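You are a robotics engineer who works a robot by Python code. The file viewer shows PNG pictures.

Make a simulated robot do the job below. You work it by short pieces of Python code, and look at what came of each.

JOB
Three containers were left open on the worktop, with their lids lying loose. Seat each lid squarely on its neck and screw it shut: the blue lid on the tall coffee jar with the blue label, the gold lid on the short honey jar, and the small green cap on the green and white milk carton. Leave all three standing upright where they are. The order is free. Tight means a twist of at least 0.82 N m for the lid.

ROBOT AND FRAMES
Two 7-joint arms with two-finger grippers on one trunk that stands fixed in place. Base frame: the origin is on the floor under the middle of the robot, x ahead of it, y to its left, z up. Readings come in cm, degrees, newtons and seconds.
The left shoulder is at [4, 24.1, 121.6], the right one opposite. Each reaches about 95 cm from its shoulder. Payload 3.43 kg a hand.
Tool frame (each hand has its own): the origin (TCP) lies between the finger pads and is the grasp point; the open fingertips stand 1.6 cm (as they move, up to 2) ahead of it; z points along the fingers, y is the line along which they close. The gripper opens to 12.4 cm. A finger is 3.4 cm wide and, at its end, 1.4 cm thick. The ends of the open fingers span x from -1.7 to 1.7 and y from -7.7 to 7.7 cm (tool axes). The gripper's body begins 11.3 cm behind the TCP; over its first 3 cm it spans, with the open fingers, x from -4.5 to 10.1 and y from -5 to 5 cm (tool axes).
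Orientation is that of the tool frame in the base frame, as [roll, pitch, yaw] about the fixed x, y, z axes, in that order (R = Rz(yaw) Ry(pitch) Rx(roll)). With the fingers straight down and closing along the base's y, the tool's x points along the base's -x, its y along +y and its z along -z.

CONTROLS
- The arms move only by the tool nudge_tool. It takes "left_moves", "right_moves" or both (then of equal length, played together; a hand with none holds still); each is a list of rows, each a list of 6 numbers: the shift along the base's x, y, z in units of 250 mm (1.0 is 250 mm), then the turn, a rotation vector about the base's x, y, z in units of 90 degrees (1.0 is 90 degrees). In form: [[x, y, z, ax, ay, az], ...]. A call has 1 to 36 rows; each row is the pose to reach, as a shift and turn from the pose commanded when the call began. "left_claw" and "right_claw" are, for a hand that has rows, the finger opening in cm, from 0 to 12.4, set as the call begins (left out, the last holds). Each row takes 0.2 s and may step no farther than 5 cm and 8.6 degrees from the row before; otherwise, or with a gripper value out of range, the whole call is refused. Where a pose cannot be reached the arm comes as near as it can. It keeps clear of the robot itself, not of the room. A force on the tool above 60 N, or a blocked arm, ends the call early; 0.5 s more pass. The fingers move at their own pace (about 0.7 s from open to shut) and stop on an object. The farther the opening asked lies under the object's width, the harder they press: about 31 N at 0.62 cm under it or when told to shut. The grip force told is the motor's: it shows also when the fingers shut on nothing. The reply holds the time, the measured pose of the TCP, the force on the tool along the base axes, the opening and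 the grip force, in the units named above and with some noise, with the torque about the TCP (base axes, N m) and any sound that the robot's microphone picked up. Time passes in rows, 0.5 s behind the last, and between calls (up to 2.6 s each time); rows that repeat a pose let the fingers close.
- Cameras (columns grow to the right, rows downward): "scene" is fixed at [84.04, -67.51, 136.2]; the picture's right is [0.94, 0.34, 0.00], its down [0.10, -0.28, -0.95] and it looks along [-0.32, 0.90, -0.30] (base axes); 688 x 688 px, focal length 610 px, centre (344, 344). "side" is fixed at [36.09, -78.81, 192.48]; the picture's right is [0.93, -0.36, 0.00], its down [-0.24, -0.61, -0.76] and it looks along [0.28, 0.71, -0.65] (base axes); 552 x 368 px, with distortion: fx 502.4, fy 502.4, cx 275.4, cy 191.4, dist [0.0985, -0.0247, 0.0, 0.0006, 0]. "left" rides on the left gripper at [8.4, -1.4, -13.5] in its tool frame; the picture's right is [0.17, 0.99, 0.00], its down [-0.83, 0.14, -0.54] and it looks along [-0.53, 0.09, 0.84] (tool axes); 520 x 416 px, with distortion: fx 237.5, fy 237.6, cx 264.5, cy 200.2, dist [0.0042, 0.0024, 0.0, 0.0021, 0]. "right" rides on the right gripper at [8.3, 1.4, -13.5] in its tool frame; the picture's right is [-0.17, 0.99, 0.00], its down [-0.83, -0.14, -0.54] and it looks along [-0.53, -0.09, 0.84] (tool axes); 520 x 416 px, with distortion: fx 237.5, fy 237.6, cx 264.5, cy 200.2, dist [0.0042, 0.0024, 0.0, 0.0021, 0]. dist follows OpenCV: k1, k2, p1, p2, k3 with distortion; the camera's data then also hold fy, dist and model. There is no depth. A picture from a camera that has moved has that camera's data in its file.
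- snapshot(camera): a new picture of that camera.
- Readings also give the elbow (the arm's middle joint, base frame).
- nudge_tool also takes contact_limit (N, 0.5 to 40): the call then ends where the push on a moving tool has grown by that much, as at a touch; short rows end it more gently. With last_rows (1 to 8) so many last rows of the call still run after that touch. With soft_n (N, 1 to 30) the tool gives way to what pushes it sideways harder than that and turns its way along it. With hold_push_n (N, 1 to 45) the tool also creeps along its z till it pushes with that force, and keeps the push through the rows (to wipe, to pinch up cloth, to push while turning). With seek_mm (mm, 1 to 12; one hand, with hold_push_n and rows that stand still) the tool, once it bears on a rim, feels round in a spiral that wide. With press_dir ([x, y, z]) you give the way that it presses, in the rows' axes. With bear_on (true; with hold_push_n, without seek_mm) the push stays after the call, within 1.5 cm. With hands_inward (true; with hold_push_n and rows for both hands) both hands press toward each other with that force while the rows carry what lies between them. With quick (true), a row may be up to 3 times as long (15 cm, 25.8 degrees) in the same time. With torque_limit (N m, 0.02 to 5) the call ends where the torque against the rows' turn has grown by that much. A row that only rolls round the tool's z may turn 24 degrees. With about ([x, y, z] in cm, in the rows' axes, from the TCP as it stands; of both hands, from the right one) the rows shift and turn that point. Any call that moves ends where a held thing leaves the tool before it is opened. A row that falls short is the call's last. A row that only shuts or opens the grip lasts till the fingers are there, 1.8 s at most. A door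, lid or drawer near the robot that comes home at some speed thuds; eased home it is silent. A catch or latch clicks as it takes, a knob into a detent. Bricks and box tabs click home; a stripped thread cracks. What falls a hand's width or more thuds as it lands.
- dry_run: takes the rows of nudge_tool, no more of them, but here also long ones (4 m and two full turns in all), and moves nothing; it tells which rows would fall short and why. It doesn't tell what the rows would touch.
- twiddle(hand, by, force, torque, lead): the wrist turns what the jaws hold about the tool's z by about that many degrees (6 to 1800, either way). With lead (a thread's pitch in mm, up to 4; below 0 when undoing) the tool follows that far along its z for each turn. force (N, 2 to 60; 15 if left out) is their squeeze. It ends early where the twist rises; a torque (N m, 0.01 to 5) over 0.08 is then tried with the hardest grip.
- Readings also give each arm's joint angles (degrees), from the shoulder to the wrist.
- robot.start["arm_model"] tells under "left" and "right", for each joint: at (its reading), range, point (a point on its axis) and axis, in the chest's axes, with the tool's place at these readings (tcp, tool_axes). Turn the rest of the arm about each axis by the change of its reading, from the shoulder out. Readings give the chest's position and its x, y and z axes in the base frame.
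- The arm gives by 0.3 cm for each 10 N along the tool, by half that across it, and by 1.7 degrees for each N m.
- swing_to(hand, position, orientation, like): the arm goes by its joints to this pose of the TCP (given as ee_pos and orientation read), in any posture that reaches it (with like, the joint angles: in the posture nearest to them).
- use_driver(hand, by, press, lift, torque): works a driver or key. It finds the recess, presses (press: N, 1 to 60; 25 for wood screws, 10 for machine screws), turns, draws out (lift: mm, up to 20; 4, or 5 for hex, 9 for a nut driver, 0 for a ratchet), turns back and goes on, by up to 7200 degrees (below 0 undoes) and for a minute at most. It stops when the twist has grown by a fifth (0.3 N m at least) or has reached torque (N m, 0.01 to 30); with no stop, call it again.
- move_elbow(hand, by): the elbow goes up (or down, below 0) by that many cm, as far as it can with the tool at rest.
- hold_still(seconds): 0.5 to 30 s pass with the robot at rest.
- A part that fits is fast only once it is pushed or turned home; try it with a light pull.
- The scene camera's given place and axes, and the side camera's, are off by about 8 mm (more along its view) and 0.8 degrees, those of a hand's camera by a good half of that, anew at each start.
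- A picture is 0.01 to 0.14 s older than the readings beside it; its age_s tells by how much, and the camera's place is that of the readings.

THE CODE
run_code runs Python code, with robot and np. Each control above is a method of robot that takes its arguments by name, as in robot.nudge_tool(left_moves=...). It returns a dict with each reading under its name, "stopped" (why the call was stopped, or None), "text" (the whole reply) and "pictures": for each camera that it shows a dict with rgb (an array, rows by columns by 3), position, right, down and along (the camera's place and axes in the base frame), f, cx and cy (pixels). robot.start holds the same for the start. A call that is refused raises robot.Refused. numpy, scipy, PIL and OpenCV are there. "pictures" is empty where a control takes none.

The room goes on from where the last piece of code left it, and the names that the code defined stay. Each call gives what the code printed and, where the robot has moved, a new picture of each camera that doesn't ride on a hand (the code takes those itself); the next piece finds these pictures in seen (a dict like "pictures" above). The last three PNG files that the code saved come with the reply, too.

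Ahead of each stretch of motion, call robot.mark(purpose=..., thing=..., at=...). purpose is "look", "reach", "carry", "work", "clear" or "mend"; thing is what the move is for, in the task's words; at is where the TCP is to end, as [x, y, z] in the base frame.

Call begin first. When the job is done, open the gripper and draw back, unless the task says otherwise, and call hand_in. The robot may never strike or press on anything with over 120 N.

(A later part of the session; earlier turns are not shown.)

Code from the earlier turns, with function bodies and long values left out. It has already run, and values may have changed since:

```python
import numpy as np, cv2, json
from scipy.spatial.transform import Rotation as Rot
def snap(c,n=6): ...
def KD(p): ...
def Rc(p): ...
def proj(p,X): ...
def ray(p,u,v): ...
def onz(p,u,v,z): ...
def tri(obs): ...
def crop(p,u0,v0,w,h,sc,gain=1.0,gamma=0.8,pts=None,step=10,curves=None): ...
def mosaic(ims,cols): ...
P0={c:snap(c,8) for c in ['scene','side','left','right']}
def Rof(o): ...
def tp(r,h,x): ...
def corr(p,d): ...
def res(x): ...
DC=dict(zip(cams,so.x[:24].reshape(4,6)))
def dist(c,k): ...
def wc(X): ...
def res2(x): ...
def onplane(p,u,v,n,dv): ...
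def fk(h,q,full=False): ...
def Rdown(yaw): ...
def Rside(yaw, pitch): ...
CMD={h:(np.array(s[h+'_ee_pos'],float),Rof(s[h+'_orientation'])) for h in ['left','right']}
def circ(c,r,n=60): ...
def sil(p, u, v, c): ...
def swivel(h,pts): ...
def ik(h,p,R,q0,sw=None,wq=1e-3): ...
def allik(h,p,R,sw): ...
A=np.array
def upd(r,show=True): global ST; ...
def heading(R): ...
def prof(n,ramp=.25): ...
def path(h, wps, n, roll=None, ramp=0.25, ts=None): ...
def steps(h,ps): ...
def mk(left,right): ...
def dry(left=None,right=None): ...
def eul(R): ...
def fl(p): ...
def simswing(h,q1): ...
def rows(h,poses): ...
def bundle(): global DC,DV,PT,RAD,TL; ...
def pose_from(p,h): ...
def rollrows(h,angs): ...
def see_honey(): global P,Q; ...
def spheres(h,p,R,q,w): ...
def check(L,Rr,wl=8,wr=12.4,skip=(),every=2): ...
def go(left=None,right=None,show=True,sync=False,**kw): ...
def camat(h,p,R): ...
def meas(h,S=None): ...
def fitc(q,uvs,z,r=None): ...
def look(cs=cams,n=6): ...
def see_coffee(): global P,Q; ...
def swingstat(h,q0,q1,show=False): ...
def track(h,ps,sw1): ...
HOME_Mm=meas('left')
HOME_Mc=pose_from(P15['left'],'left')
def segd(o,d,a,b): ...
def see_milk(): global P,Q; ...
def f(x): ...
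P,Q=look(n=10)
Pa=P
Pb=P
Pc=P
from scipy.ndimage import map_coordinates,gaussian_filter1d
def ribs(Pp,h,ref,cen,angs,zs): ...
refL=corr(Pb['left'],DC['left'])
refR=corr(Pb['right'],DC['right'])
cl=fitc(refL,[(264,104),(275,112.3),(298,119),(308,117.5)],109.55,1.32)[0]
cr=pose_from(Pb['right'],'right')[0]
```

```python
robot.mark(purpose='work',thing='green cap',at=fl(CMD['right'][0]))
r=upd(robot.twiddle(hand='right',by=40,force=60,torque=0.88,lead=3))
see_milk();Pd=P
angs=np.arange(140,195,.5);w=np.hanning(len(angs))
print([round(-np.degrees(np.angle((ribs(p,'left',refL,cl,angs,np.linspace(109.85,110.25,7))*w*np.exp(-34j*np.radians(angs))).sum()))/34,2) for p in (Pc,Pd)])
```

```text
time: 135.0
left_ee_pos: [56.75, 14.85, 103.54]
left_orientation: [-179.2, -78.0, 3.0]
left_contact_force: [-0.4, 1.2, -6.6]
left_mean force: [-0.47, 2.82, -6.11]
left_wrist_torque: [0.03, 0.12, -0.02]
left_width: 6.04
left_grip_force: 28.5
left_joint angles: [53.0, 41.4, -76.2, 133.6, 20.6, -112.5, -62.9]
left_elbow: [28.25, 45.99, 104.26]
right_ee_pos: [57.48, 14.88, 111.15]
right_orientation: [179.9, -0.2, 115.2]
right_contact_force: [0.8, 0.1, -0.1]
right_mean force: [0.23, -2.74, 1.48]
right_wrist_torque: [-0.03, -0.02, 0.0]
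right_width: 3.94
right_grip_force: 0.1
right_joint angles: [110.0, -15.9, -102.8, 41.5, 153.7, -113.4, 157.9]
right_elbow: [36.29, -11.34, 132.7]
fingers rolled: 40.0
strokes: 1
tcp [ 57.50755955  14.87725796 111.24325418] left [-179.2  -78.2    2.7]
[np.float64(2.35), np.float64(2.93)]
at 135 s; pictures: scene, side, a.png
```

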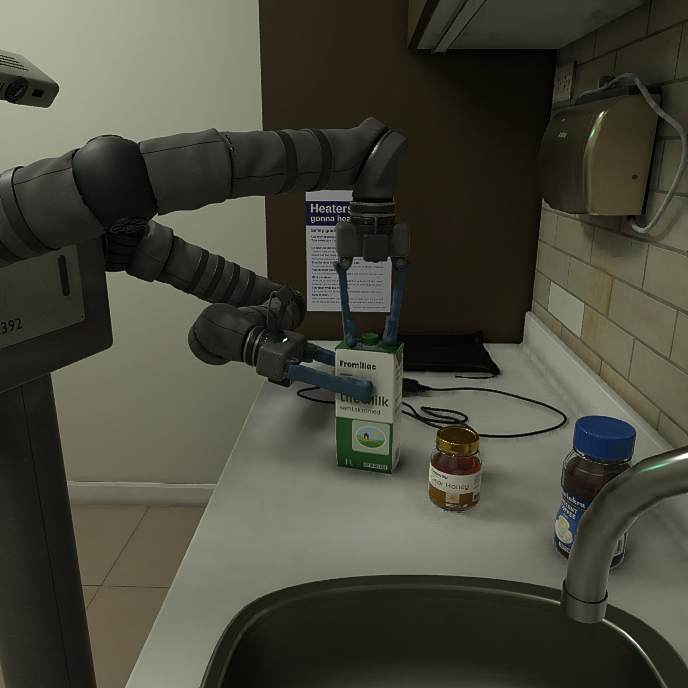

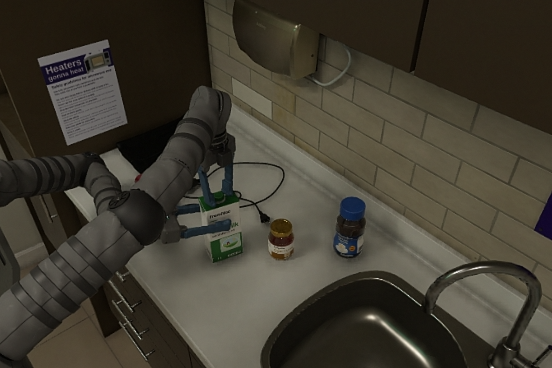

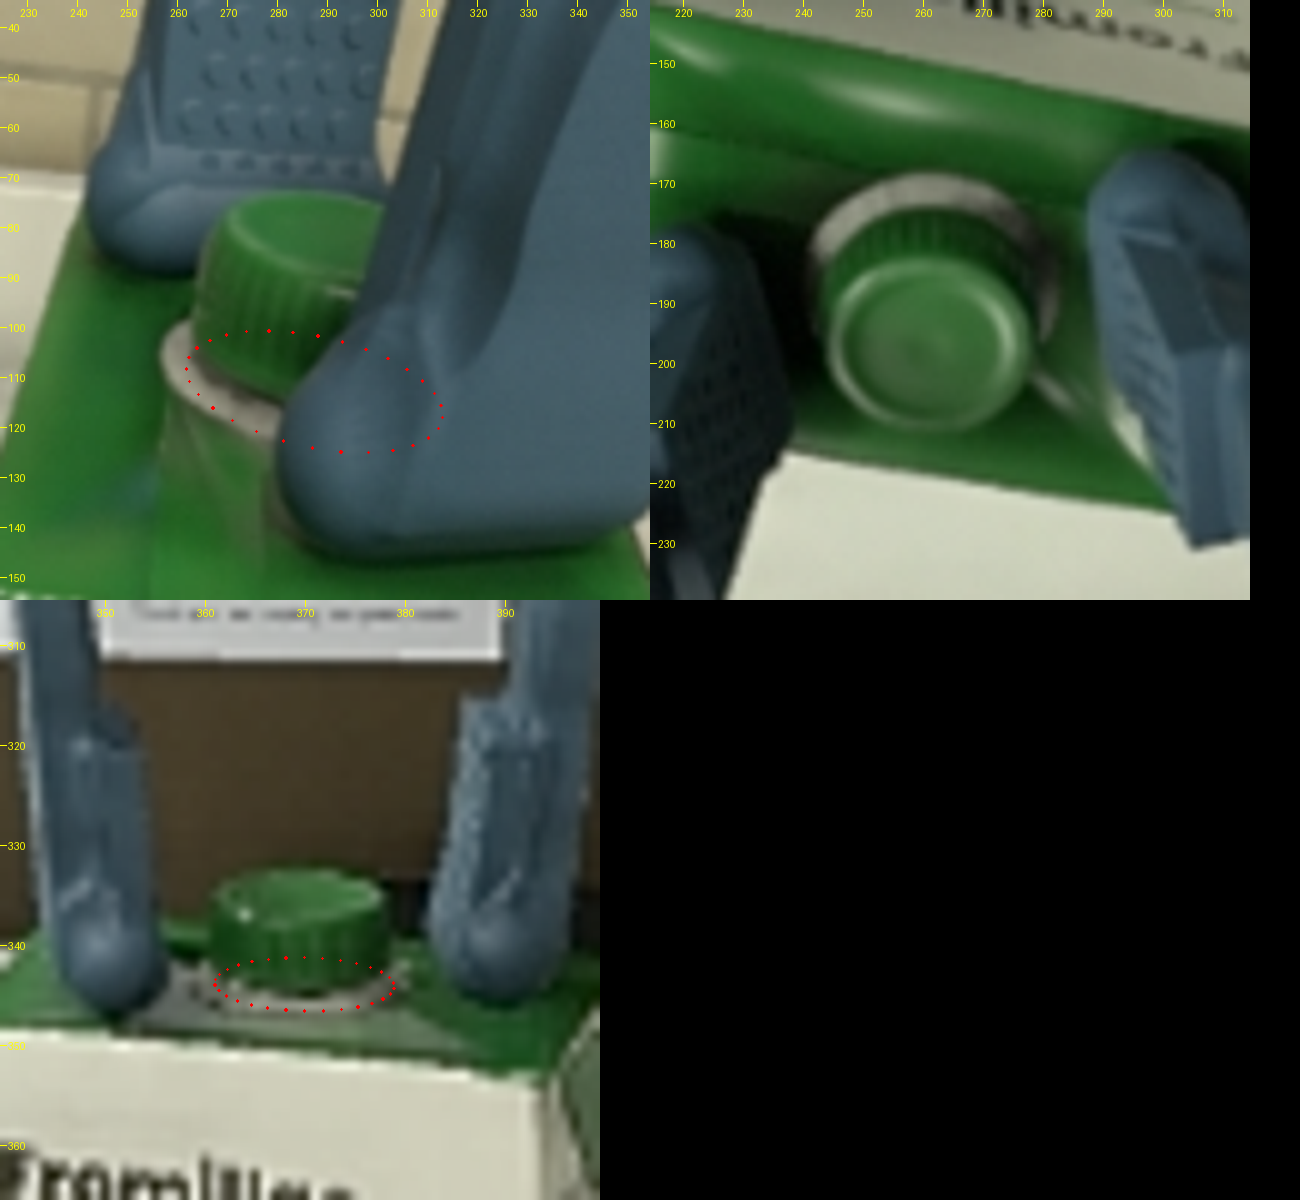

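```python
Pd,_=look(['left','right'],12)
for a0,a1 in [(120,170),(130,175)]:
    angs=np.arange(a0,a1,.5);w=np.hanning(len(angs))
    print([round(float(-np.degrees(np.angle((ribs(p,'left',refL,cl,angs,np.linspace(109.85,110.25,7))*w*np.exp(-34j*np.radians(angs))).sum()))/34),2) for p in (Pa,Pb,Pc,Pd)])
def edge(p,u0,u1,v0,v1):
    im=p['left']['rgb'];y=(im[v0:v1,u0:u1,0]/im[v0:v1,u0:u1,1]).mean(1);return y.round(2)
for p in (Pa,Pb,Pc,Pd): print(edge(p,272,277,107,126))
mosaic([crop(p['left'],252,68,48,60,9,2.2) for p in (Pa,Pb,Pc,Pd)],4).save('a.png')
```

```text
[-3.13, -4.76, 2.16, 1.53]
[-3.01, -4.71, 2.26, 1.69]
[0.35 0.38 0.44 0.53 0.63 0.74 0.86 0.97 1.01 1.02 1.02 1.02 1.01 0.99
 0.92 0.82 0.72 0.64 0.58]
[0.33 0.36 0.42 0.5  0.59 0.69 0.83 0.95 1.   1.01 1.01 1.01 1.01 0.98
 0.92 0.82 0.72 0.63 0.57]
[0.34 0.37 0.43 0.5  0.59 0.69 0.82 0.94 1.   1.01 1.02 1.02 1.01 0.99
 0.92 0.82 0.72 0.63 0.57]
[0.33 0.37 0.43 0.49 0.59 0.69 0.81 0.94 1.   1.02 1.02 1.02 1.01 0.99
 0.93 0.84 0.75 0.67 0.61]
at 135 s; pictures: a.png
```

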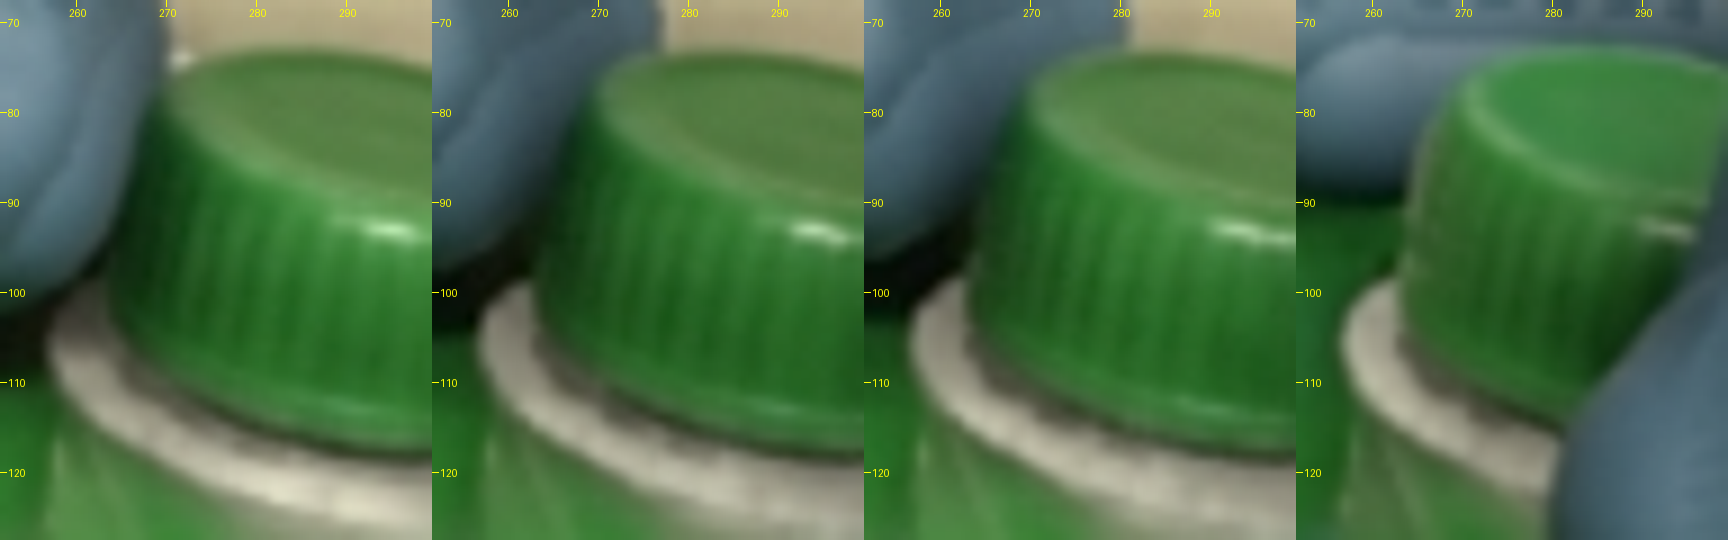

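```python
p,R=CMD['right']
robot.mark(purpose='work',thing='green cap',at=fl(p+[0,0,.4]))
r=go(None,[(p+[0,-.03,.42],Rdown(115.2+a)) for a in [2,14,28,38]],show=False);print(r['right_ee_pos'],r['stopped'])
r=upd(robot.twiddle(hand='right',by=30,force=60,torque=0.85,lead=3))
see_milk();Pe=P
angs=np.arange(125,172,.5);w=np.hanning(len(angs))
print([round(float(-np.degrees(np.angle((ribs(p,'left',refL,cl,angs,np.linspace(109.85,110.25,7))*w*np.exp(-34j*np.radians(angs))).sum()))/34),2) for p in (Pc,Pd,Pe)])
print(edge(Pe,272,277,107,126))
```

```text
[57.51, 14.71, 111.56] None
time: 145.2
left_ee_pos: [56.74, 14.84, 103.53]
left_orientation: [-179.5, -78.1, 3.1]
left_contact_force: [0.9, 0.3, -5.7]
left_mean force: [-0.35, 0.31, -5.63]
left_wrist_torque: [0.01, 0.12, 0.01]
left_width: 6.04
left_grip_force: 28.5
left_joint angles: [53.0, 41.4, -76.2, 133.6, 20.5, -112.4, -62.9]
left_elbow: [28.25, 45.99, 104.26]
right_ee_pos: [57.37, 14.71, 111.28]
right_orientation: [-179.9, 0.2, 123.6]
right_contact_force: [-1.2, 1.1, 0.1]
right_mean force: [0.02, -0.26, -0.45]
right_wrist_torque: [0.0, 0.01, -0.02]
right_width: 3.94
right_grip_force: 0.1
right_joint angles: [107.2, -15.6, -95.4, 41.4, 148.2, -118.3, 153.5]
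right_elbow: [37.12, -11.0, 131.43]
fingers rolled: 19.0
strokes: 2
stopped: the twist at the wrist rose to the torque asked for
tcp [ 57.53862954  14.83453981 111.5103352 ] left [-179.4  -78.2    2.9]
[2.2, 1.62, 1.61]
[0.35 0.39 0.45 0.53 0.62 0.73 0.87 0.97 1.01 1.02 1.02 1.02 1.01 0.97
 0.91 0.81 0.71 0.64 0.59]
at 145 s; pictures: scene, side, a.png
```

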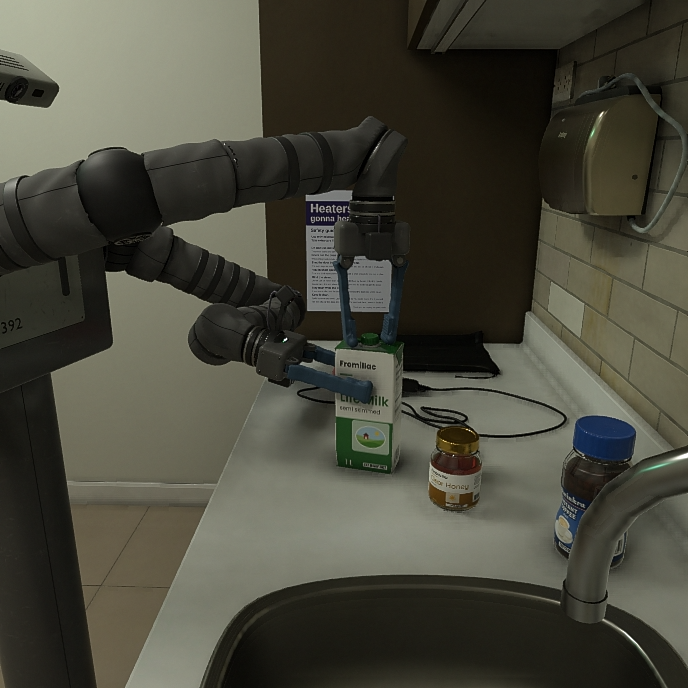

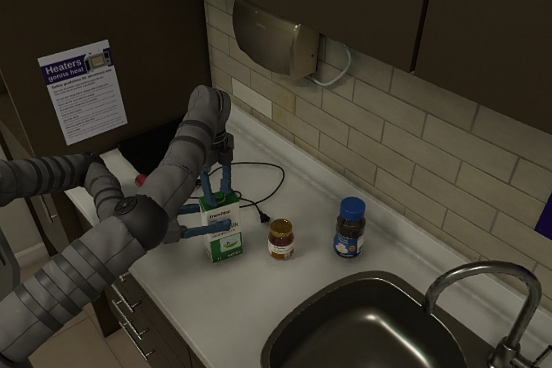

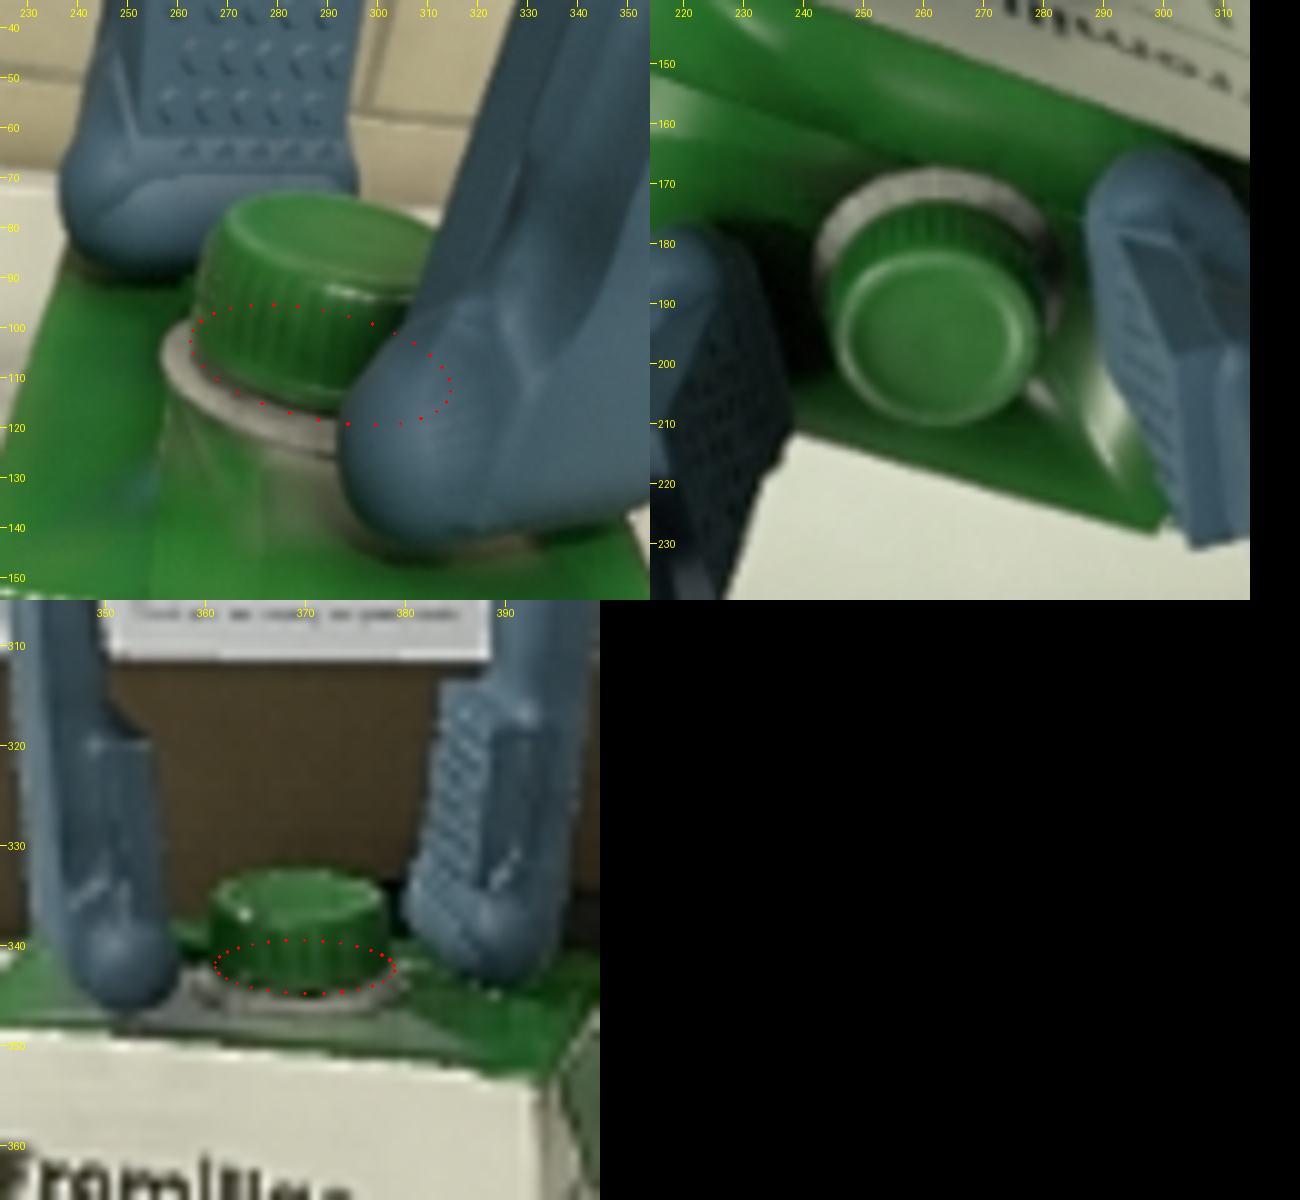

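```python
pl,Rl=CMD['left'];pr,Rq=CMD['right'];hp,hR=HOME_Mm;N=24
L=path('left',[(pl+[.2,.5,2],Rl),(A([64.5,27,hp[2]+3.4]),Rside(12,12)),(hp+[-.4,-.2,2.8],hR),(hp+[0,0,1.3],hR)],N-2,ramp=.35,ts=[0,.12,.5,.88,1]);L=[(pl,Rl)]*2+L
Rr=path('right',[(pr+[-.6,-.5,6],Rq),(A([44,-10,121]),Rdown(125))],18,ramp=.15);Rr+=[Rr[-1]]*(N-18)
dry(L,Rr);check(L,Rr,wl=6,wr=4,skip=[('left','milk')],every=4)
print([(round(float(a[0][2]-pl[2]),1),round(float(b[0][2]-pr[2]),1)) for a,b in zip(L,Rr)][:9])
```

```text
left 24 (np.float64(3.49), np.float64(2.08))
right 24 (np.float64(3.25), np.float64(0.18))
every row is in reach
0 arms 4.6 {} low [100.1, 109.5] [  20. -112.  -63.] [ 149. -119.  154.]
4 arms 6.8 {} low [100.5, 115.5] [  22. -113.  -63.] [ 155. -127.  158.]
8 arms 7.9 {} low [101.4, 117.4] [  24. -110.  -66.] [ 157. -125.  164.]
12 arms 16.8 {} low [102.4, 118.4] [ 22. -96. -75.] [ 159. -122.  168.]
16 arms 29.6 {} low [103.8, 118.7] [ 19. -82. -80.] [ 162. -118.  167.]
20 arms 31.9 {} low [103.0, 118.7] [ 16. -77. -81.] [ 162. -118.  166.]
23 arms 32.1 {} low [102.4, 118.7] [ 15. -77. -81.] [ 162. -118.  166.]
[(0.0, 0.5), (0.0, 2.0), (0.1, 4.4), (0.4, 6.0), (0.8, 6.6), (1.4, 7.1), (1.9, 7.6), (2.3, 8.0), (2.6, 8.4)]
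at 145 s; pictures: scene, side
```

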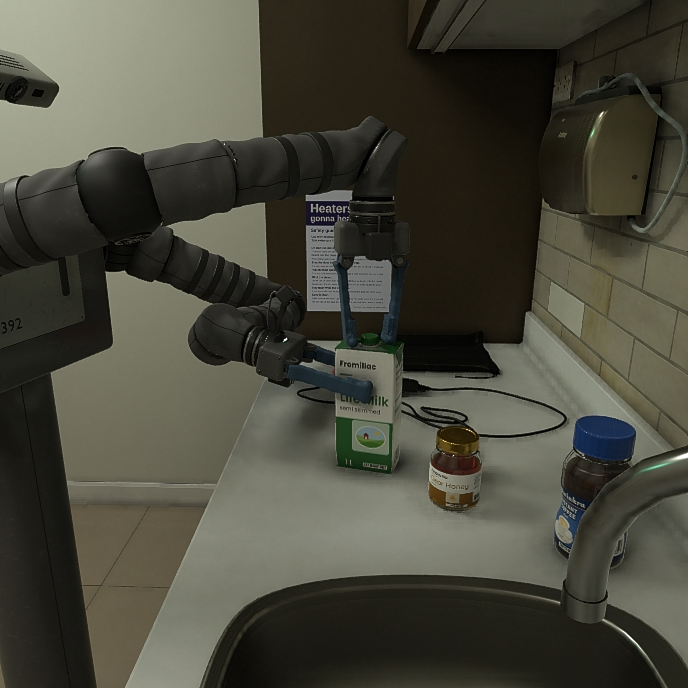

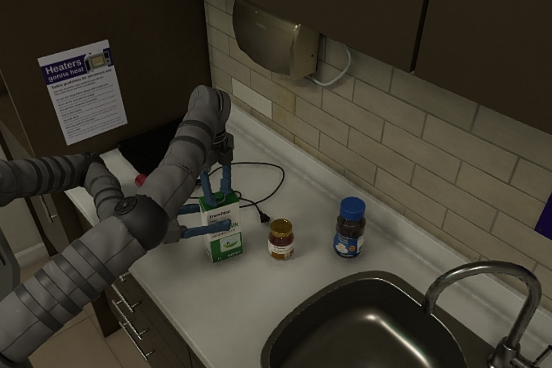

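```python
Rr=path('right',[(pr+[-.6,-.5,6],Rq),(A([44,-12,122]),Rdown(165))],18,ramp=.15);Rr+=[Rr[-1]]*(N-18);print(steps('right',Rr))
robot.mark(purpose='carry',thing='milk carton',at=fl(hp))
r=go(L,Rr,right_claw=12.4)
P20,Q20=look();c,Rc_=pose_from(P20['left'],'left');print(c,HOME_Mc[0],np.degrees(Rot.from_matrix(Rc_@HOME_Mc[1].T).as_rotvec()))
mosaic([crop(P0['scene'],465,295,110,150,5,1.5),crop(P20['scene'],465,295,110,150,5,1.5),crop(P0['side'],225,115,68,94,8,1.5),crop(P20['side'],225,115,68,94,8,1.5)],2).save('a.png')
```

```text
(np.float64(3.26), np.float64(5.01))
time: 150.4
left_ee_pos: [76.58, 36.73, 104.7]
left_orientation: [179.0, -78.0, 21.5]
left_contact_force: [0.2, 0.5, -9.3]
left_wrist_torque: [0.0, 0.07, 0.01]
left_width: 6.04
left_grip_force: 28.3
left_joint angles: [64.9, 48.4, -73.0, 95.6, 18.2, -77.6, -72.6]
left_elbow: [28.49, 50.0, 111.04]
right_ee_pos: [44.06, -11.92, 122.14]
right_orientation: [179.9, 0.3, 164.9]
right_contact_force: [-0.3, -0.7, 0.0]
right_wrist_torque: [-0.01, -0.02, 0.0]
right_width: 12.37
right_grip_force: 0.1
right_joint angles: [130.2, 33.0, -100.5, 102.4, 163.7, -116.3, 121.6]
right_elbow: [29.21, -41.46, 141.73]
left joints allow a turn about the tool's z of: [140.0, -280.0]
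right joints allow a turn about the tool's z of: [50.0, -290.0]
[ 76.80098986  36.64727206 104.91879473] [ 76.68495834  36.54133011 103.68838349] [-0.17106878  0.00783819 -0.15996898]
at 150 s; pictures: scene, side, a.png
```

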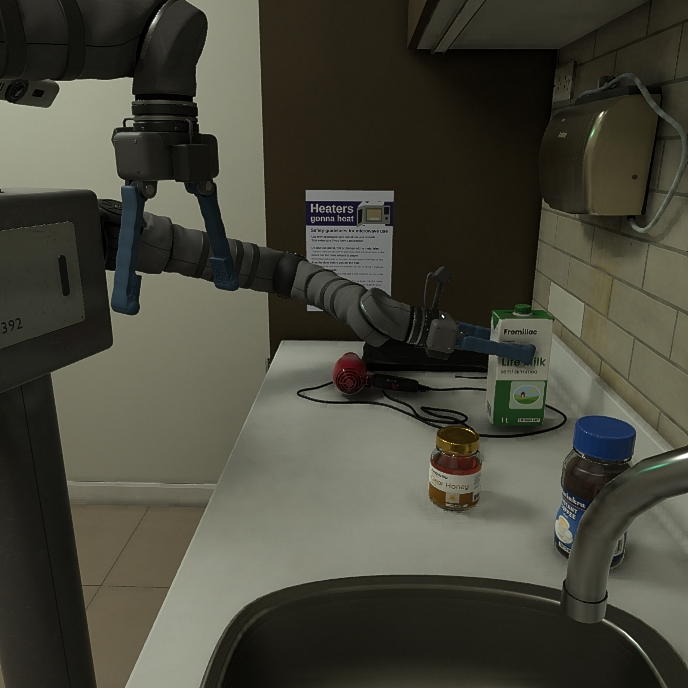

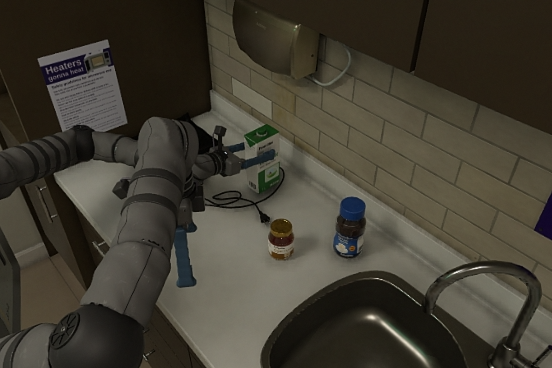

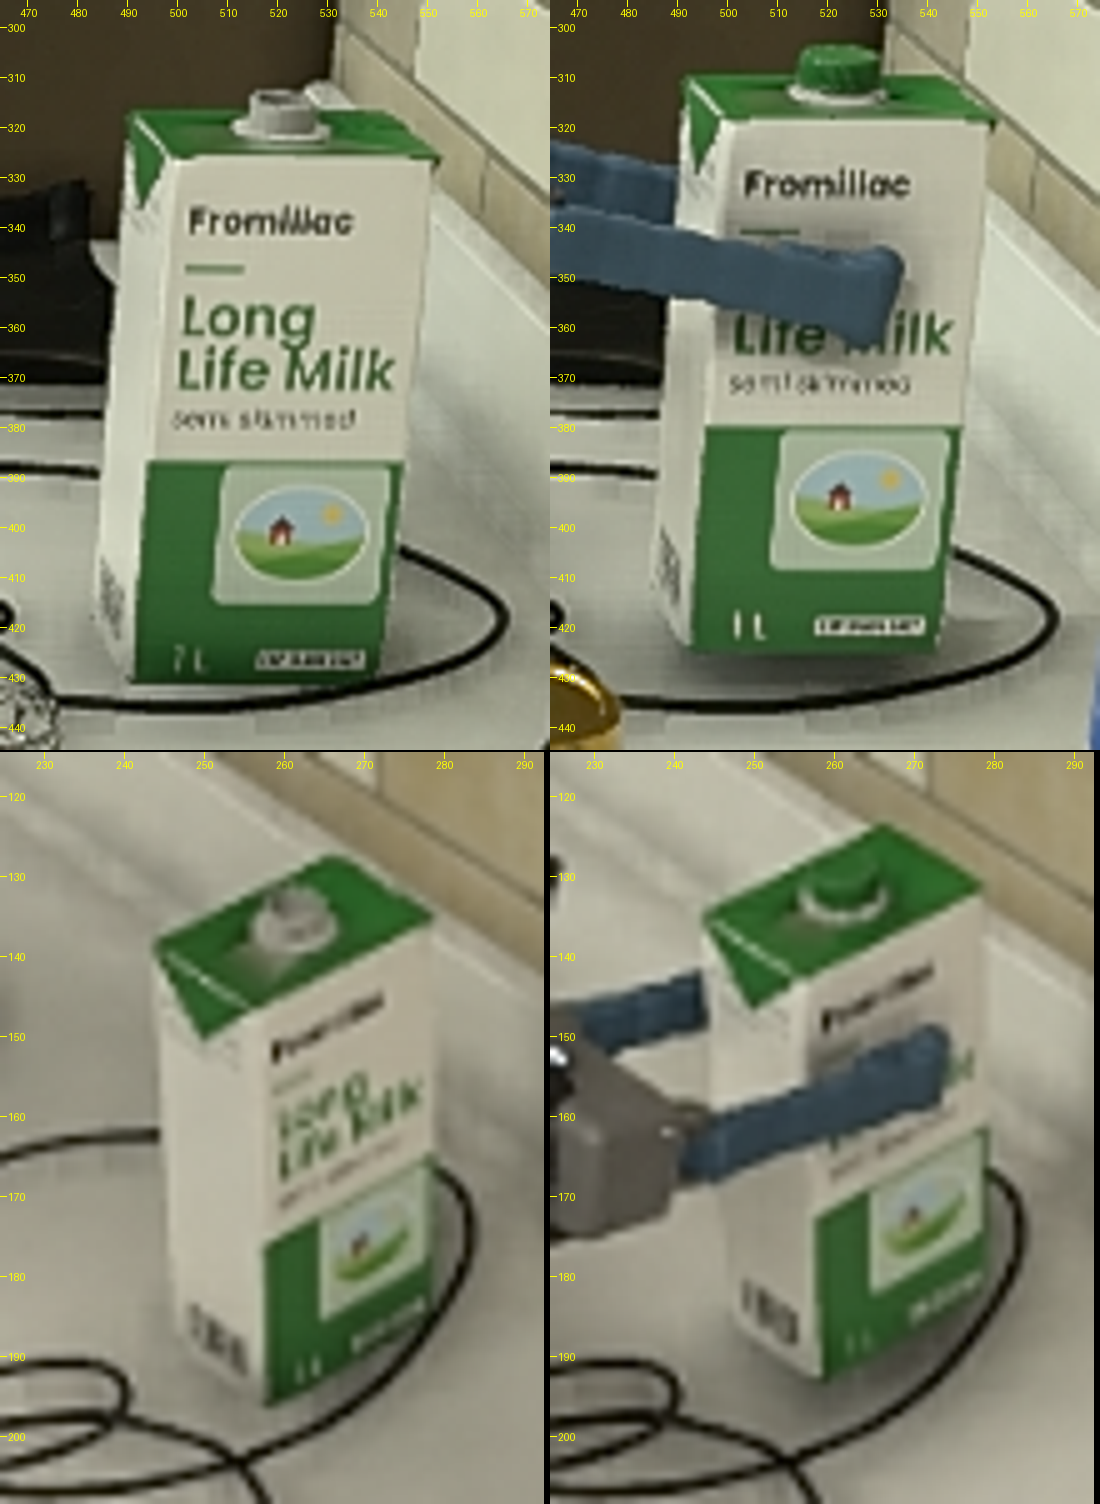

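```python
pl,Rl=CMD['left']
r=go([(pl+[-.3,0,-d],Rl) for d in [.35,.7,.95,1.1,1.25,1.4,1.55,1.7,1.85]],contact_limit=13)
P21,Q21=look(['left']);c,Rc_=pose_from(P21['left'],'left');print(c,HOME_Mc[0],np.degrees(Rot.from_matrix(Rc_@HOME_Mc[1].T).as_rotvec()))
```

```text
time: 153.1
left_ee_pos: [76.3, 36.56, 103.56]
left_orientation: [179.8, -78.1, 20.8]
left_contact_force: [1.0, 0.7, -2.7]
left_wrist_torque: [-0.01, 0.11, 0.01]
left_width: 6.04
left_grip_force: 28.7
left_joint angles: [63.6, 48.4, -73.2, 95.5, 16.6, -77.4, -71.6]
left_elbow: [28.28, 49.3, 110.51]
right_ee_pos: [44.03, -11.94, 122.15]
right_orientation: [179.9, 0.3, 165.0]
right_contact_force: [-0.7, 0.3, 0.0]
right_wrist_torque: [0.01, -0.01, 0.01]
right_width: 12.37
right_grip_force: 0.0
right_joint angles: [130.2, 33.0, -100.5, 102.4, 163.7, -116.3, 121.6]
right_elbow: [29.21, -41.46, 141.73]
left joints allow a turn about the tool's z of: [140.0, -280.0]
stopped in row 9 (left hand): the force on the tool changed by as much as was asked; the commanded pose now lies on the row's line, as far along as the tool got
[ 76.52659074  36.49390872 103.63142906] [ 76.68495834  36.54133011 103.68838349] [-0.07132011  0.01816839 -0.32155705]
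at 153 s; pictures: scene, side
```

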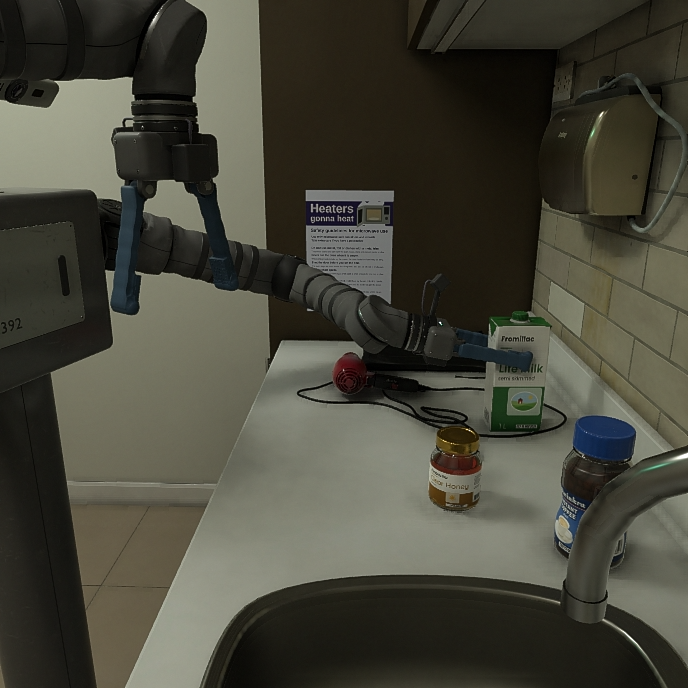

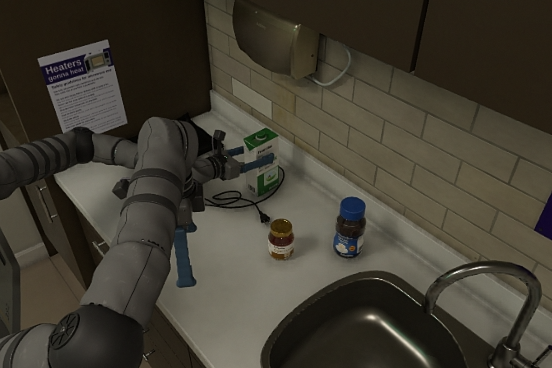

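```python
pl,Rl=CMD['left'];end=A([59,28,112.])
robot.mark(purpose='clear',thing='milk carton',at=fl(end))
r=go([CMD['left']],left_claw=12.4,show=False);print(r['left_width'],r['left_mean force'])
L=path('left',[(pl-Rl[:,2]*8+[0,0,.5],Rl),(end,Rside(12,14))],13,ramp=.3)
if r['left_width']>11: r=go(L)
PF,QF=look()
mosaic([crop(P0['scene'],280,290,380,300,2,1.5,step=40),crop(PF['scene'],280,290,380,300,2,1.5,step=40)],2).save('a.png')
mosaic([crop(PF['scene'],420,412,72,64,7,1.5),crop(PF['scene'],567,406,72,64,7,1.5),crop(PF['scene'],486,292,72,64,7,1.5)],3).save('b.png')
crop(PF['left'],0,0,520,416,2,1.4,step=40).save('c.png')
```

```text
12.38 [0.18, -0.25, -0.73]
time: 157.9
left_ee_pos: [59.24, 28.02, 112.05]
left_orientation: [179.5, -76.1, 12.5]
left_contact_force: [0.4, -0.1, 0.0]
left_wrist_torque: [0.0, 0.01, -0.01]
left_width: 12.38
left_grip_force: 0.0
left_joint angles: [60.4, 57.8, -64.2, 136.0, 38.2, -107.6, -67.2]
left_elbow: [23.62, 53.62, 111.83]
right_ee_pos: [44.02, -11.95, 122.16]
right_orientation: [179.9, 0.3, 164.9]
right_contact_force: [-0.2, -0.5, 0.4]
right_wrist_torque: [0.03, 0.01, -0.01]
right_width: 12.37
right_grip_force: 0.0
right_joint angles: [130.2, 33.0, -100.6, 102.4, 163.7, -116.3, 121.6]
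right_elbow: [29.21, -41.46, 141.73]
left joints allow a turn about the tool's z of: [140.0, -250.0]
at 158 s; pictures: scene, side, a.png, b.png, c.png
```

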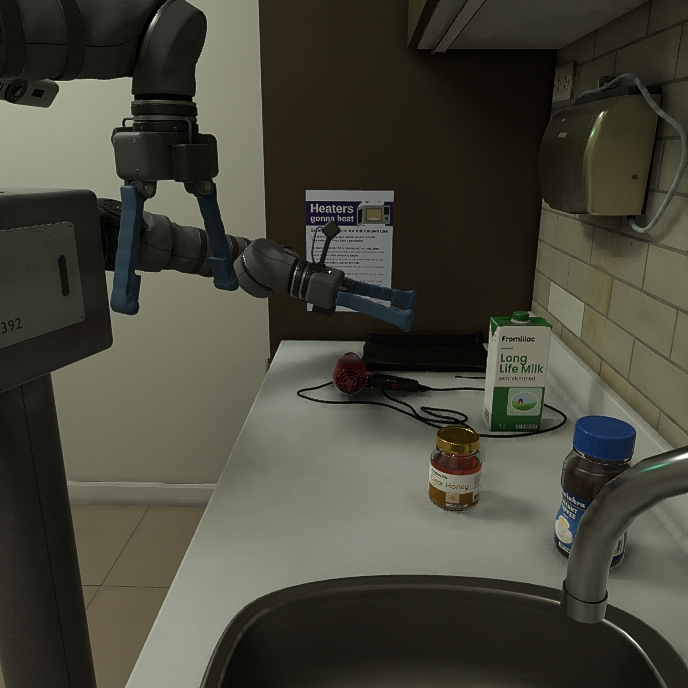

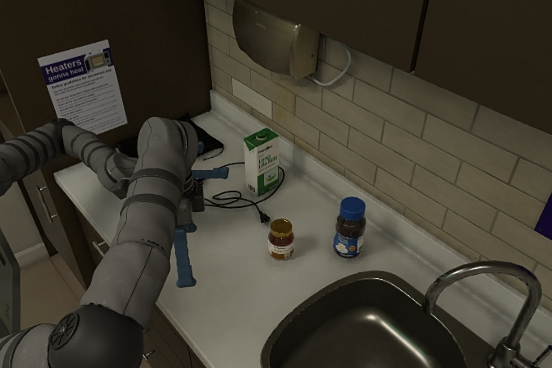

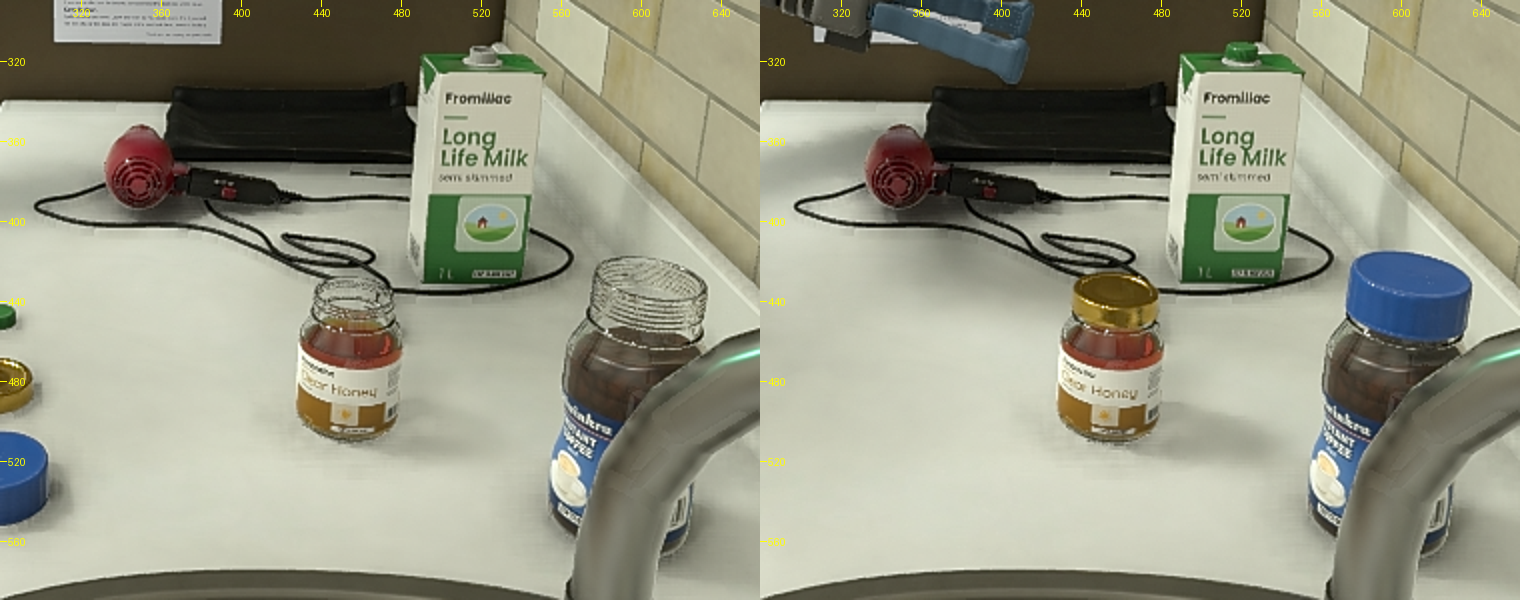

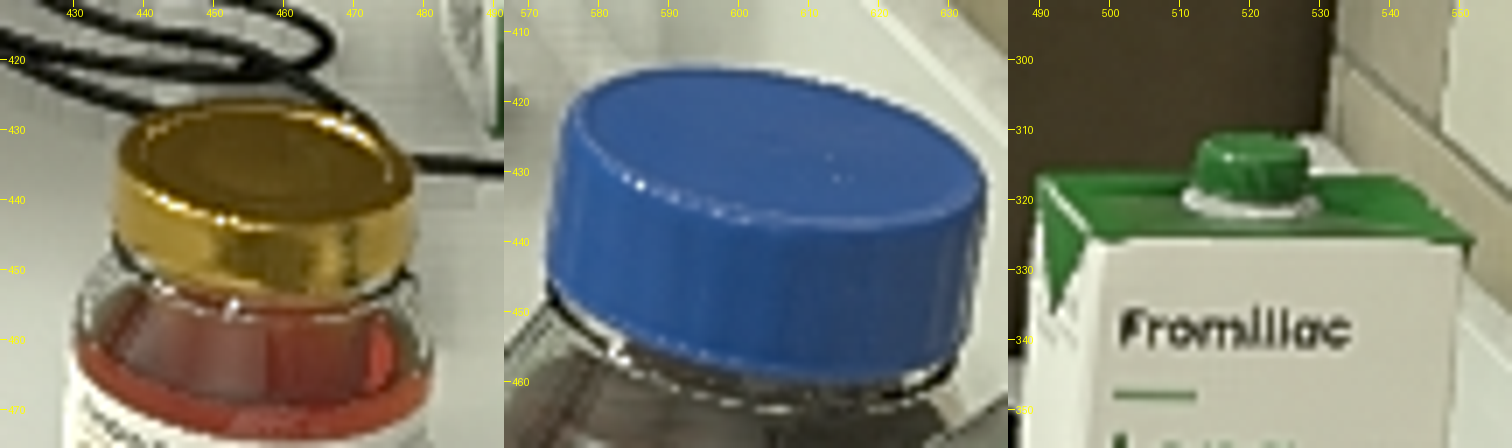

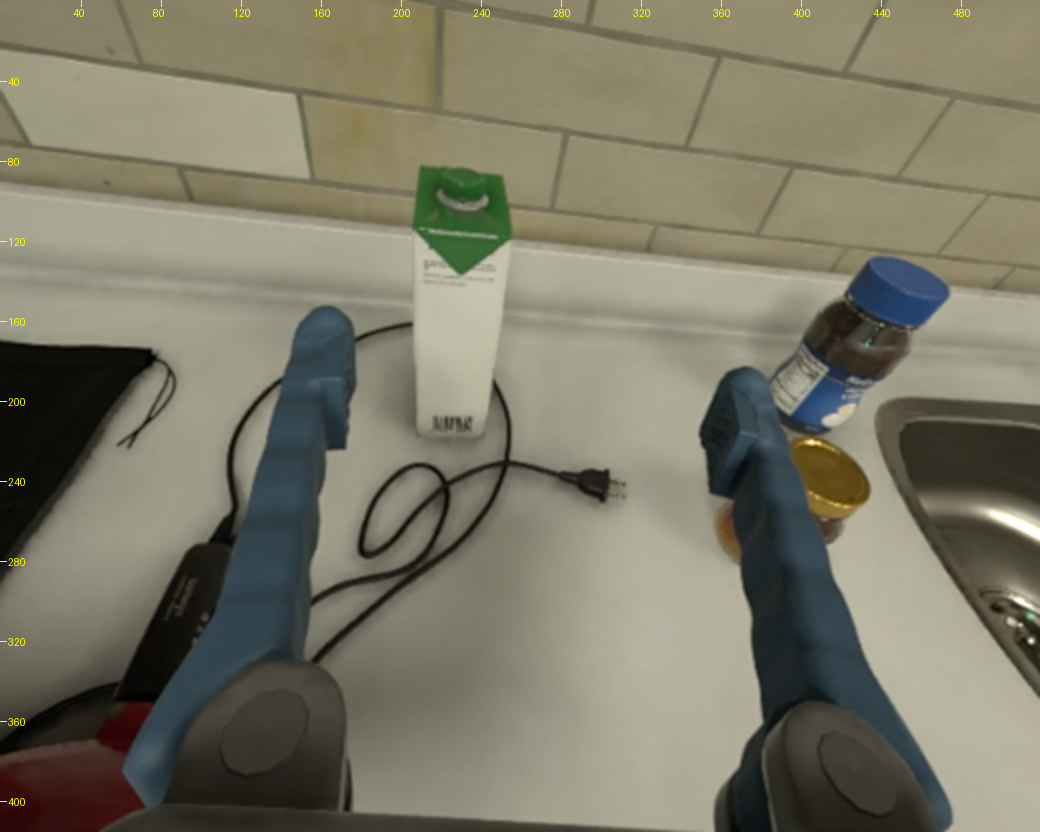

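Request:
hand_in()

```text
Handed in.
```

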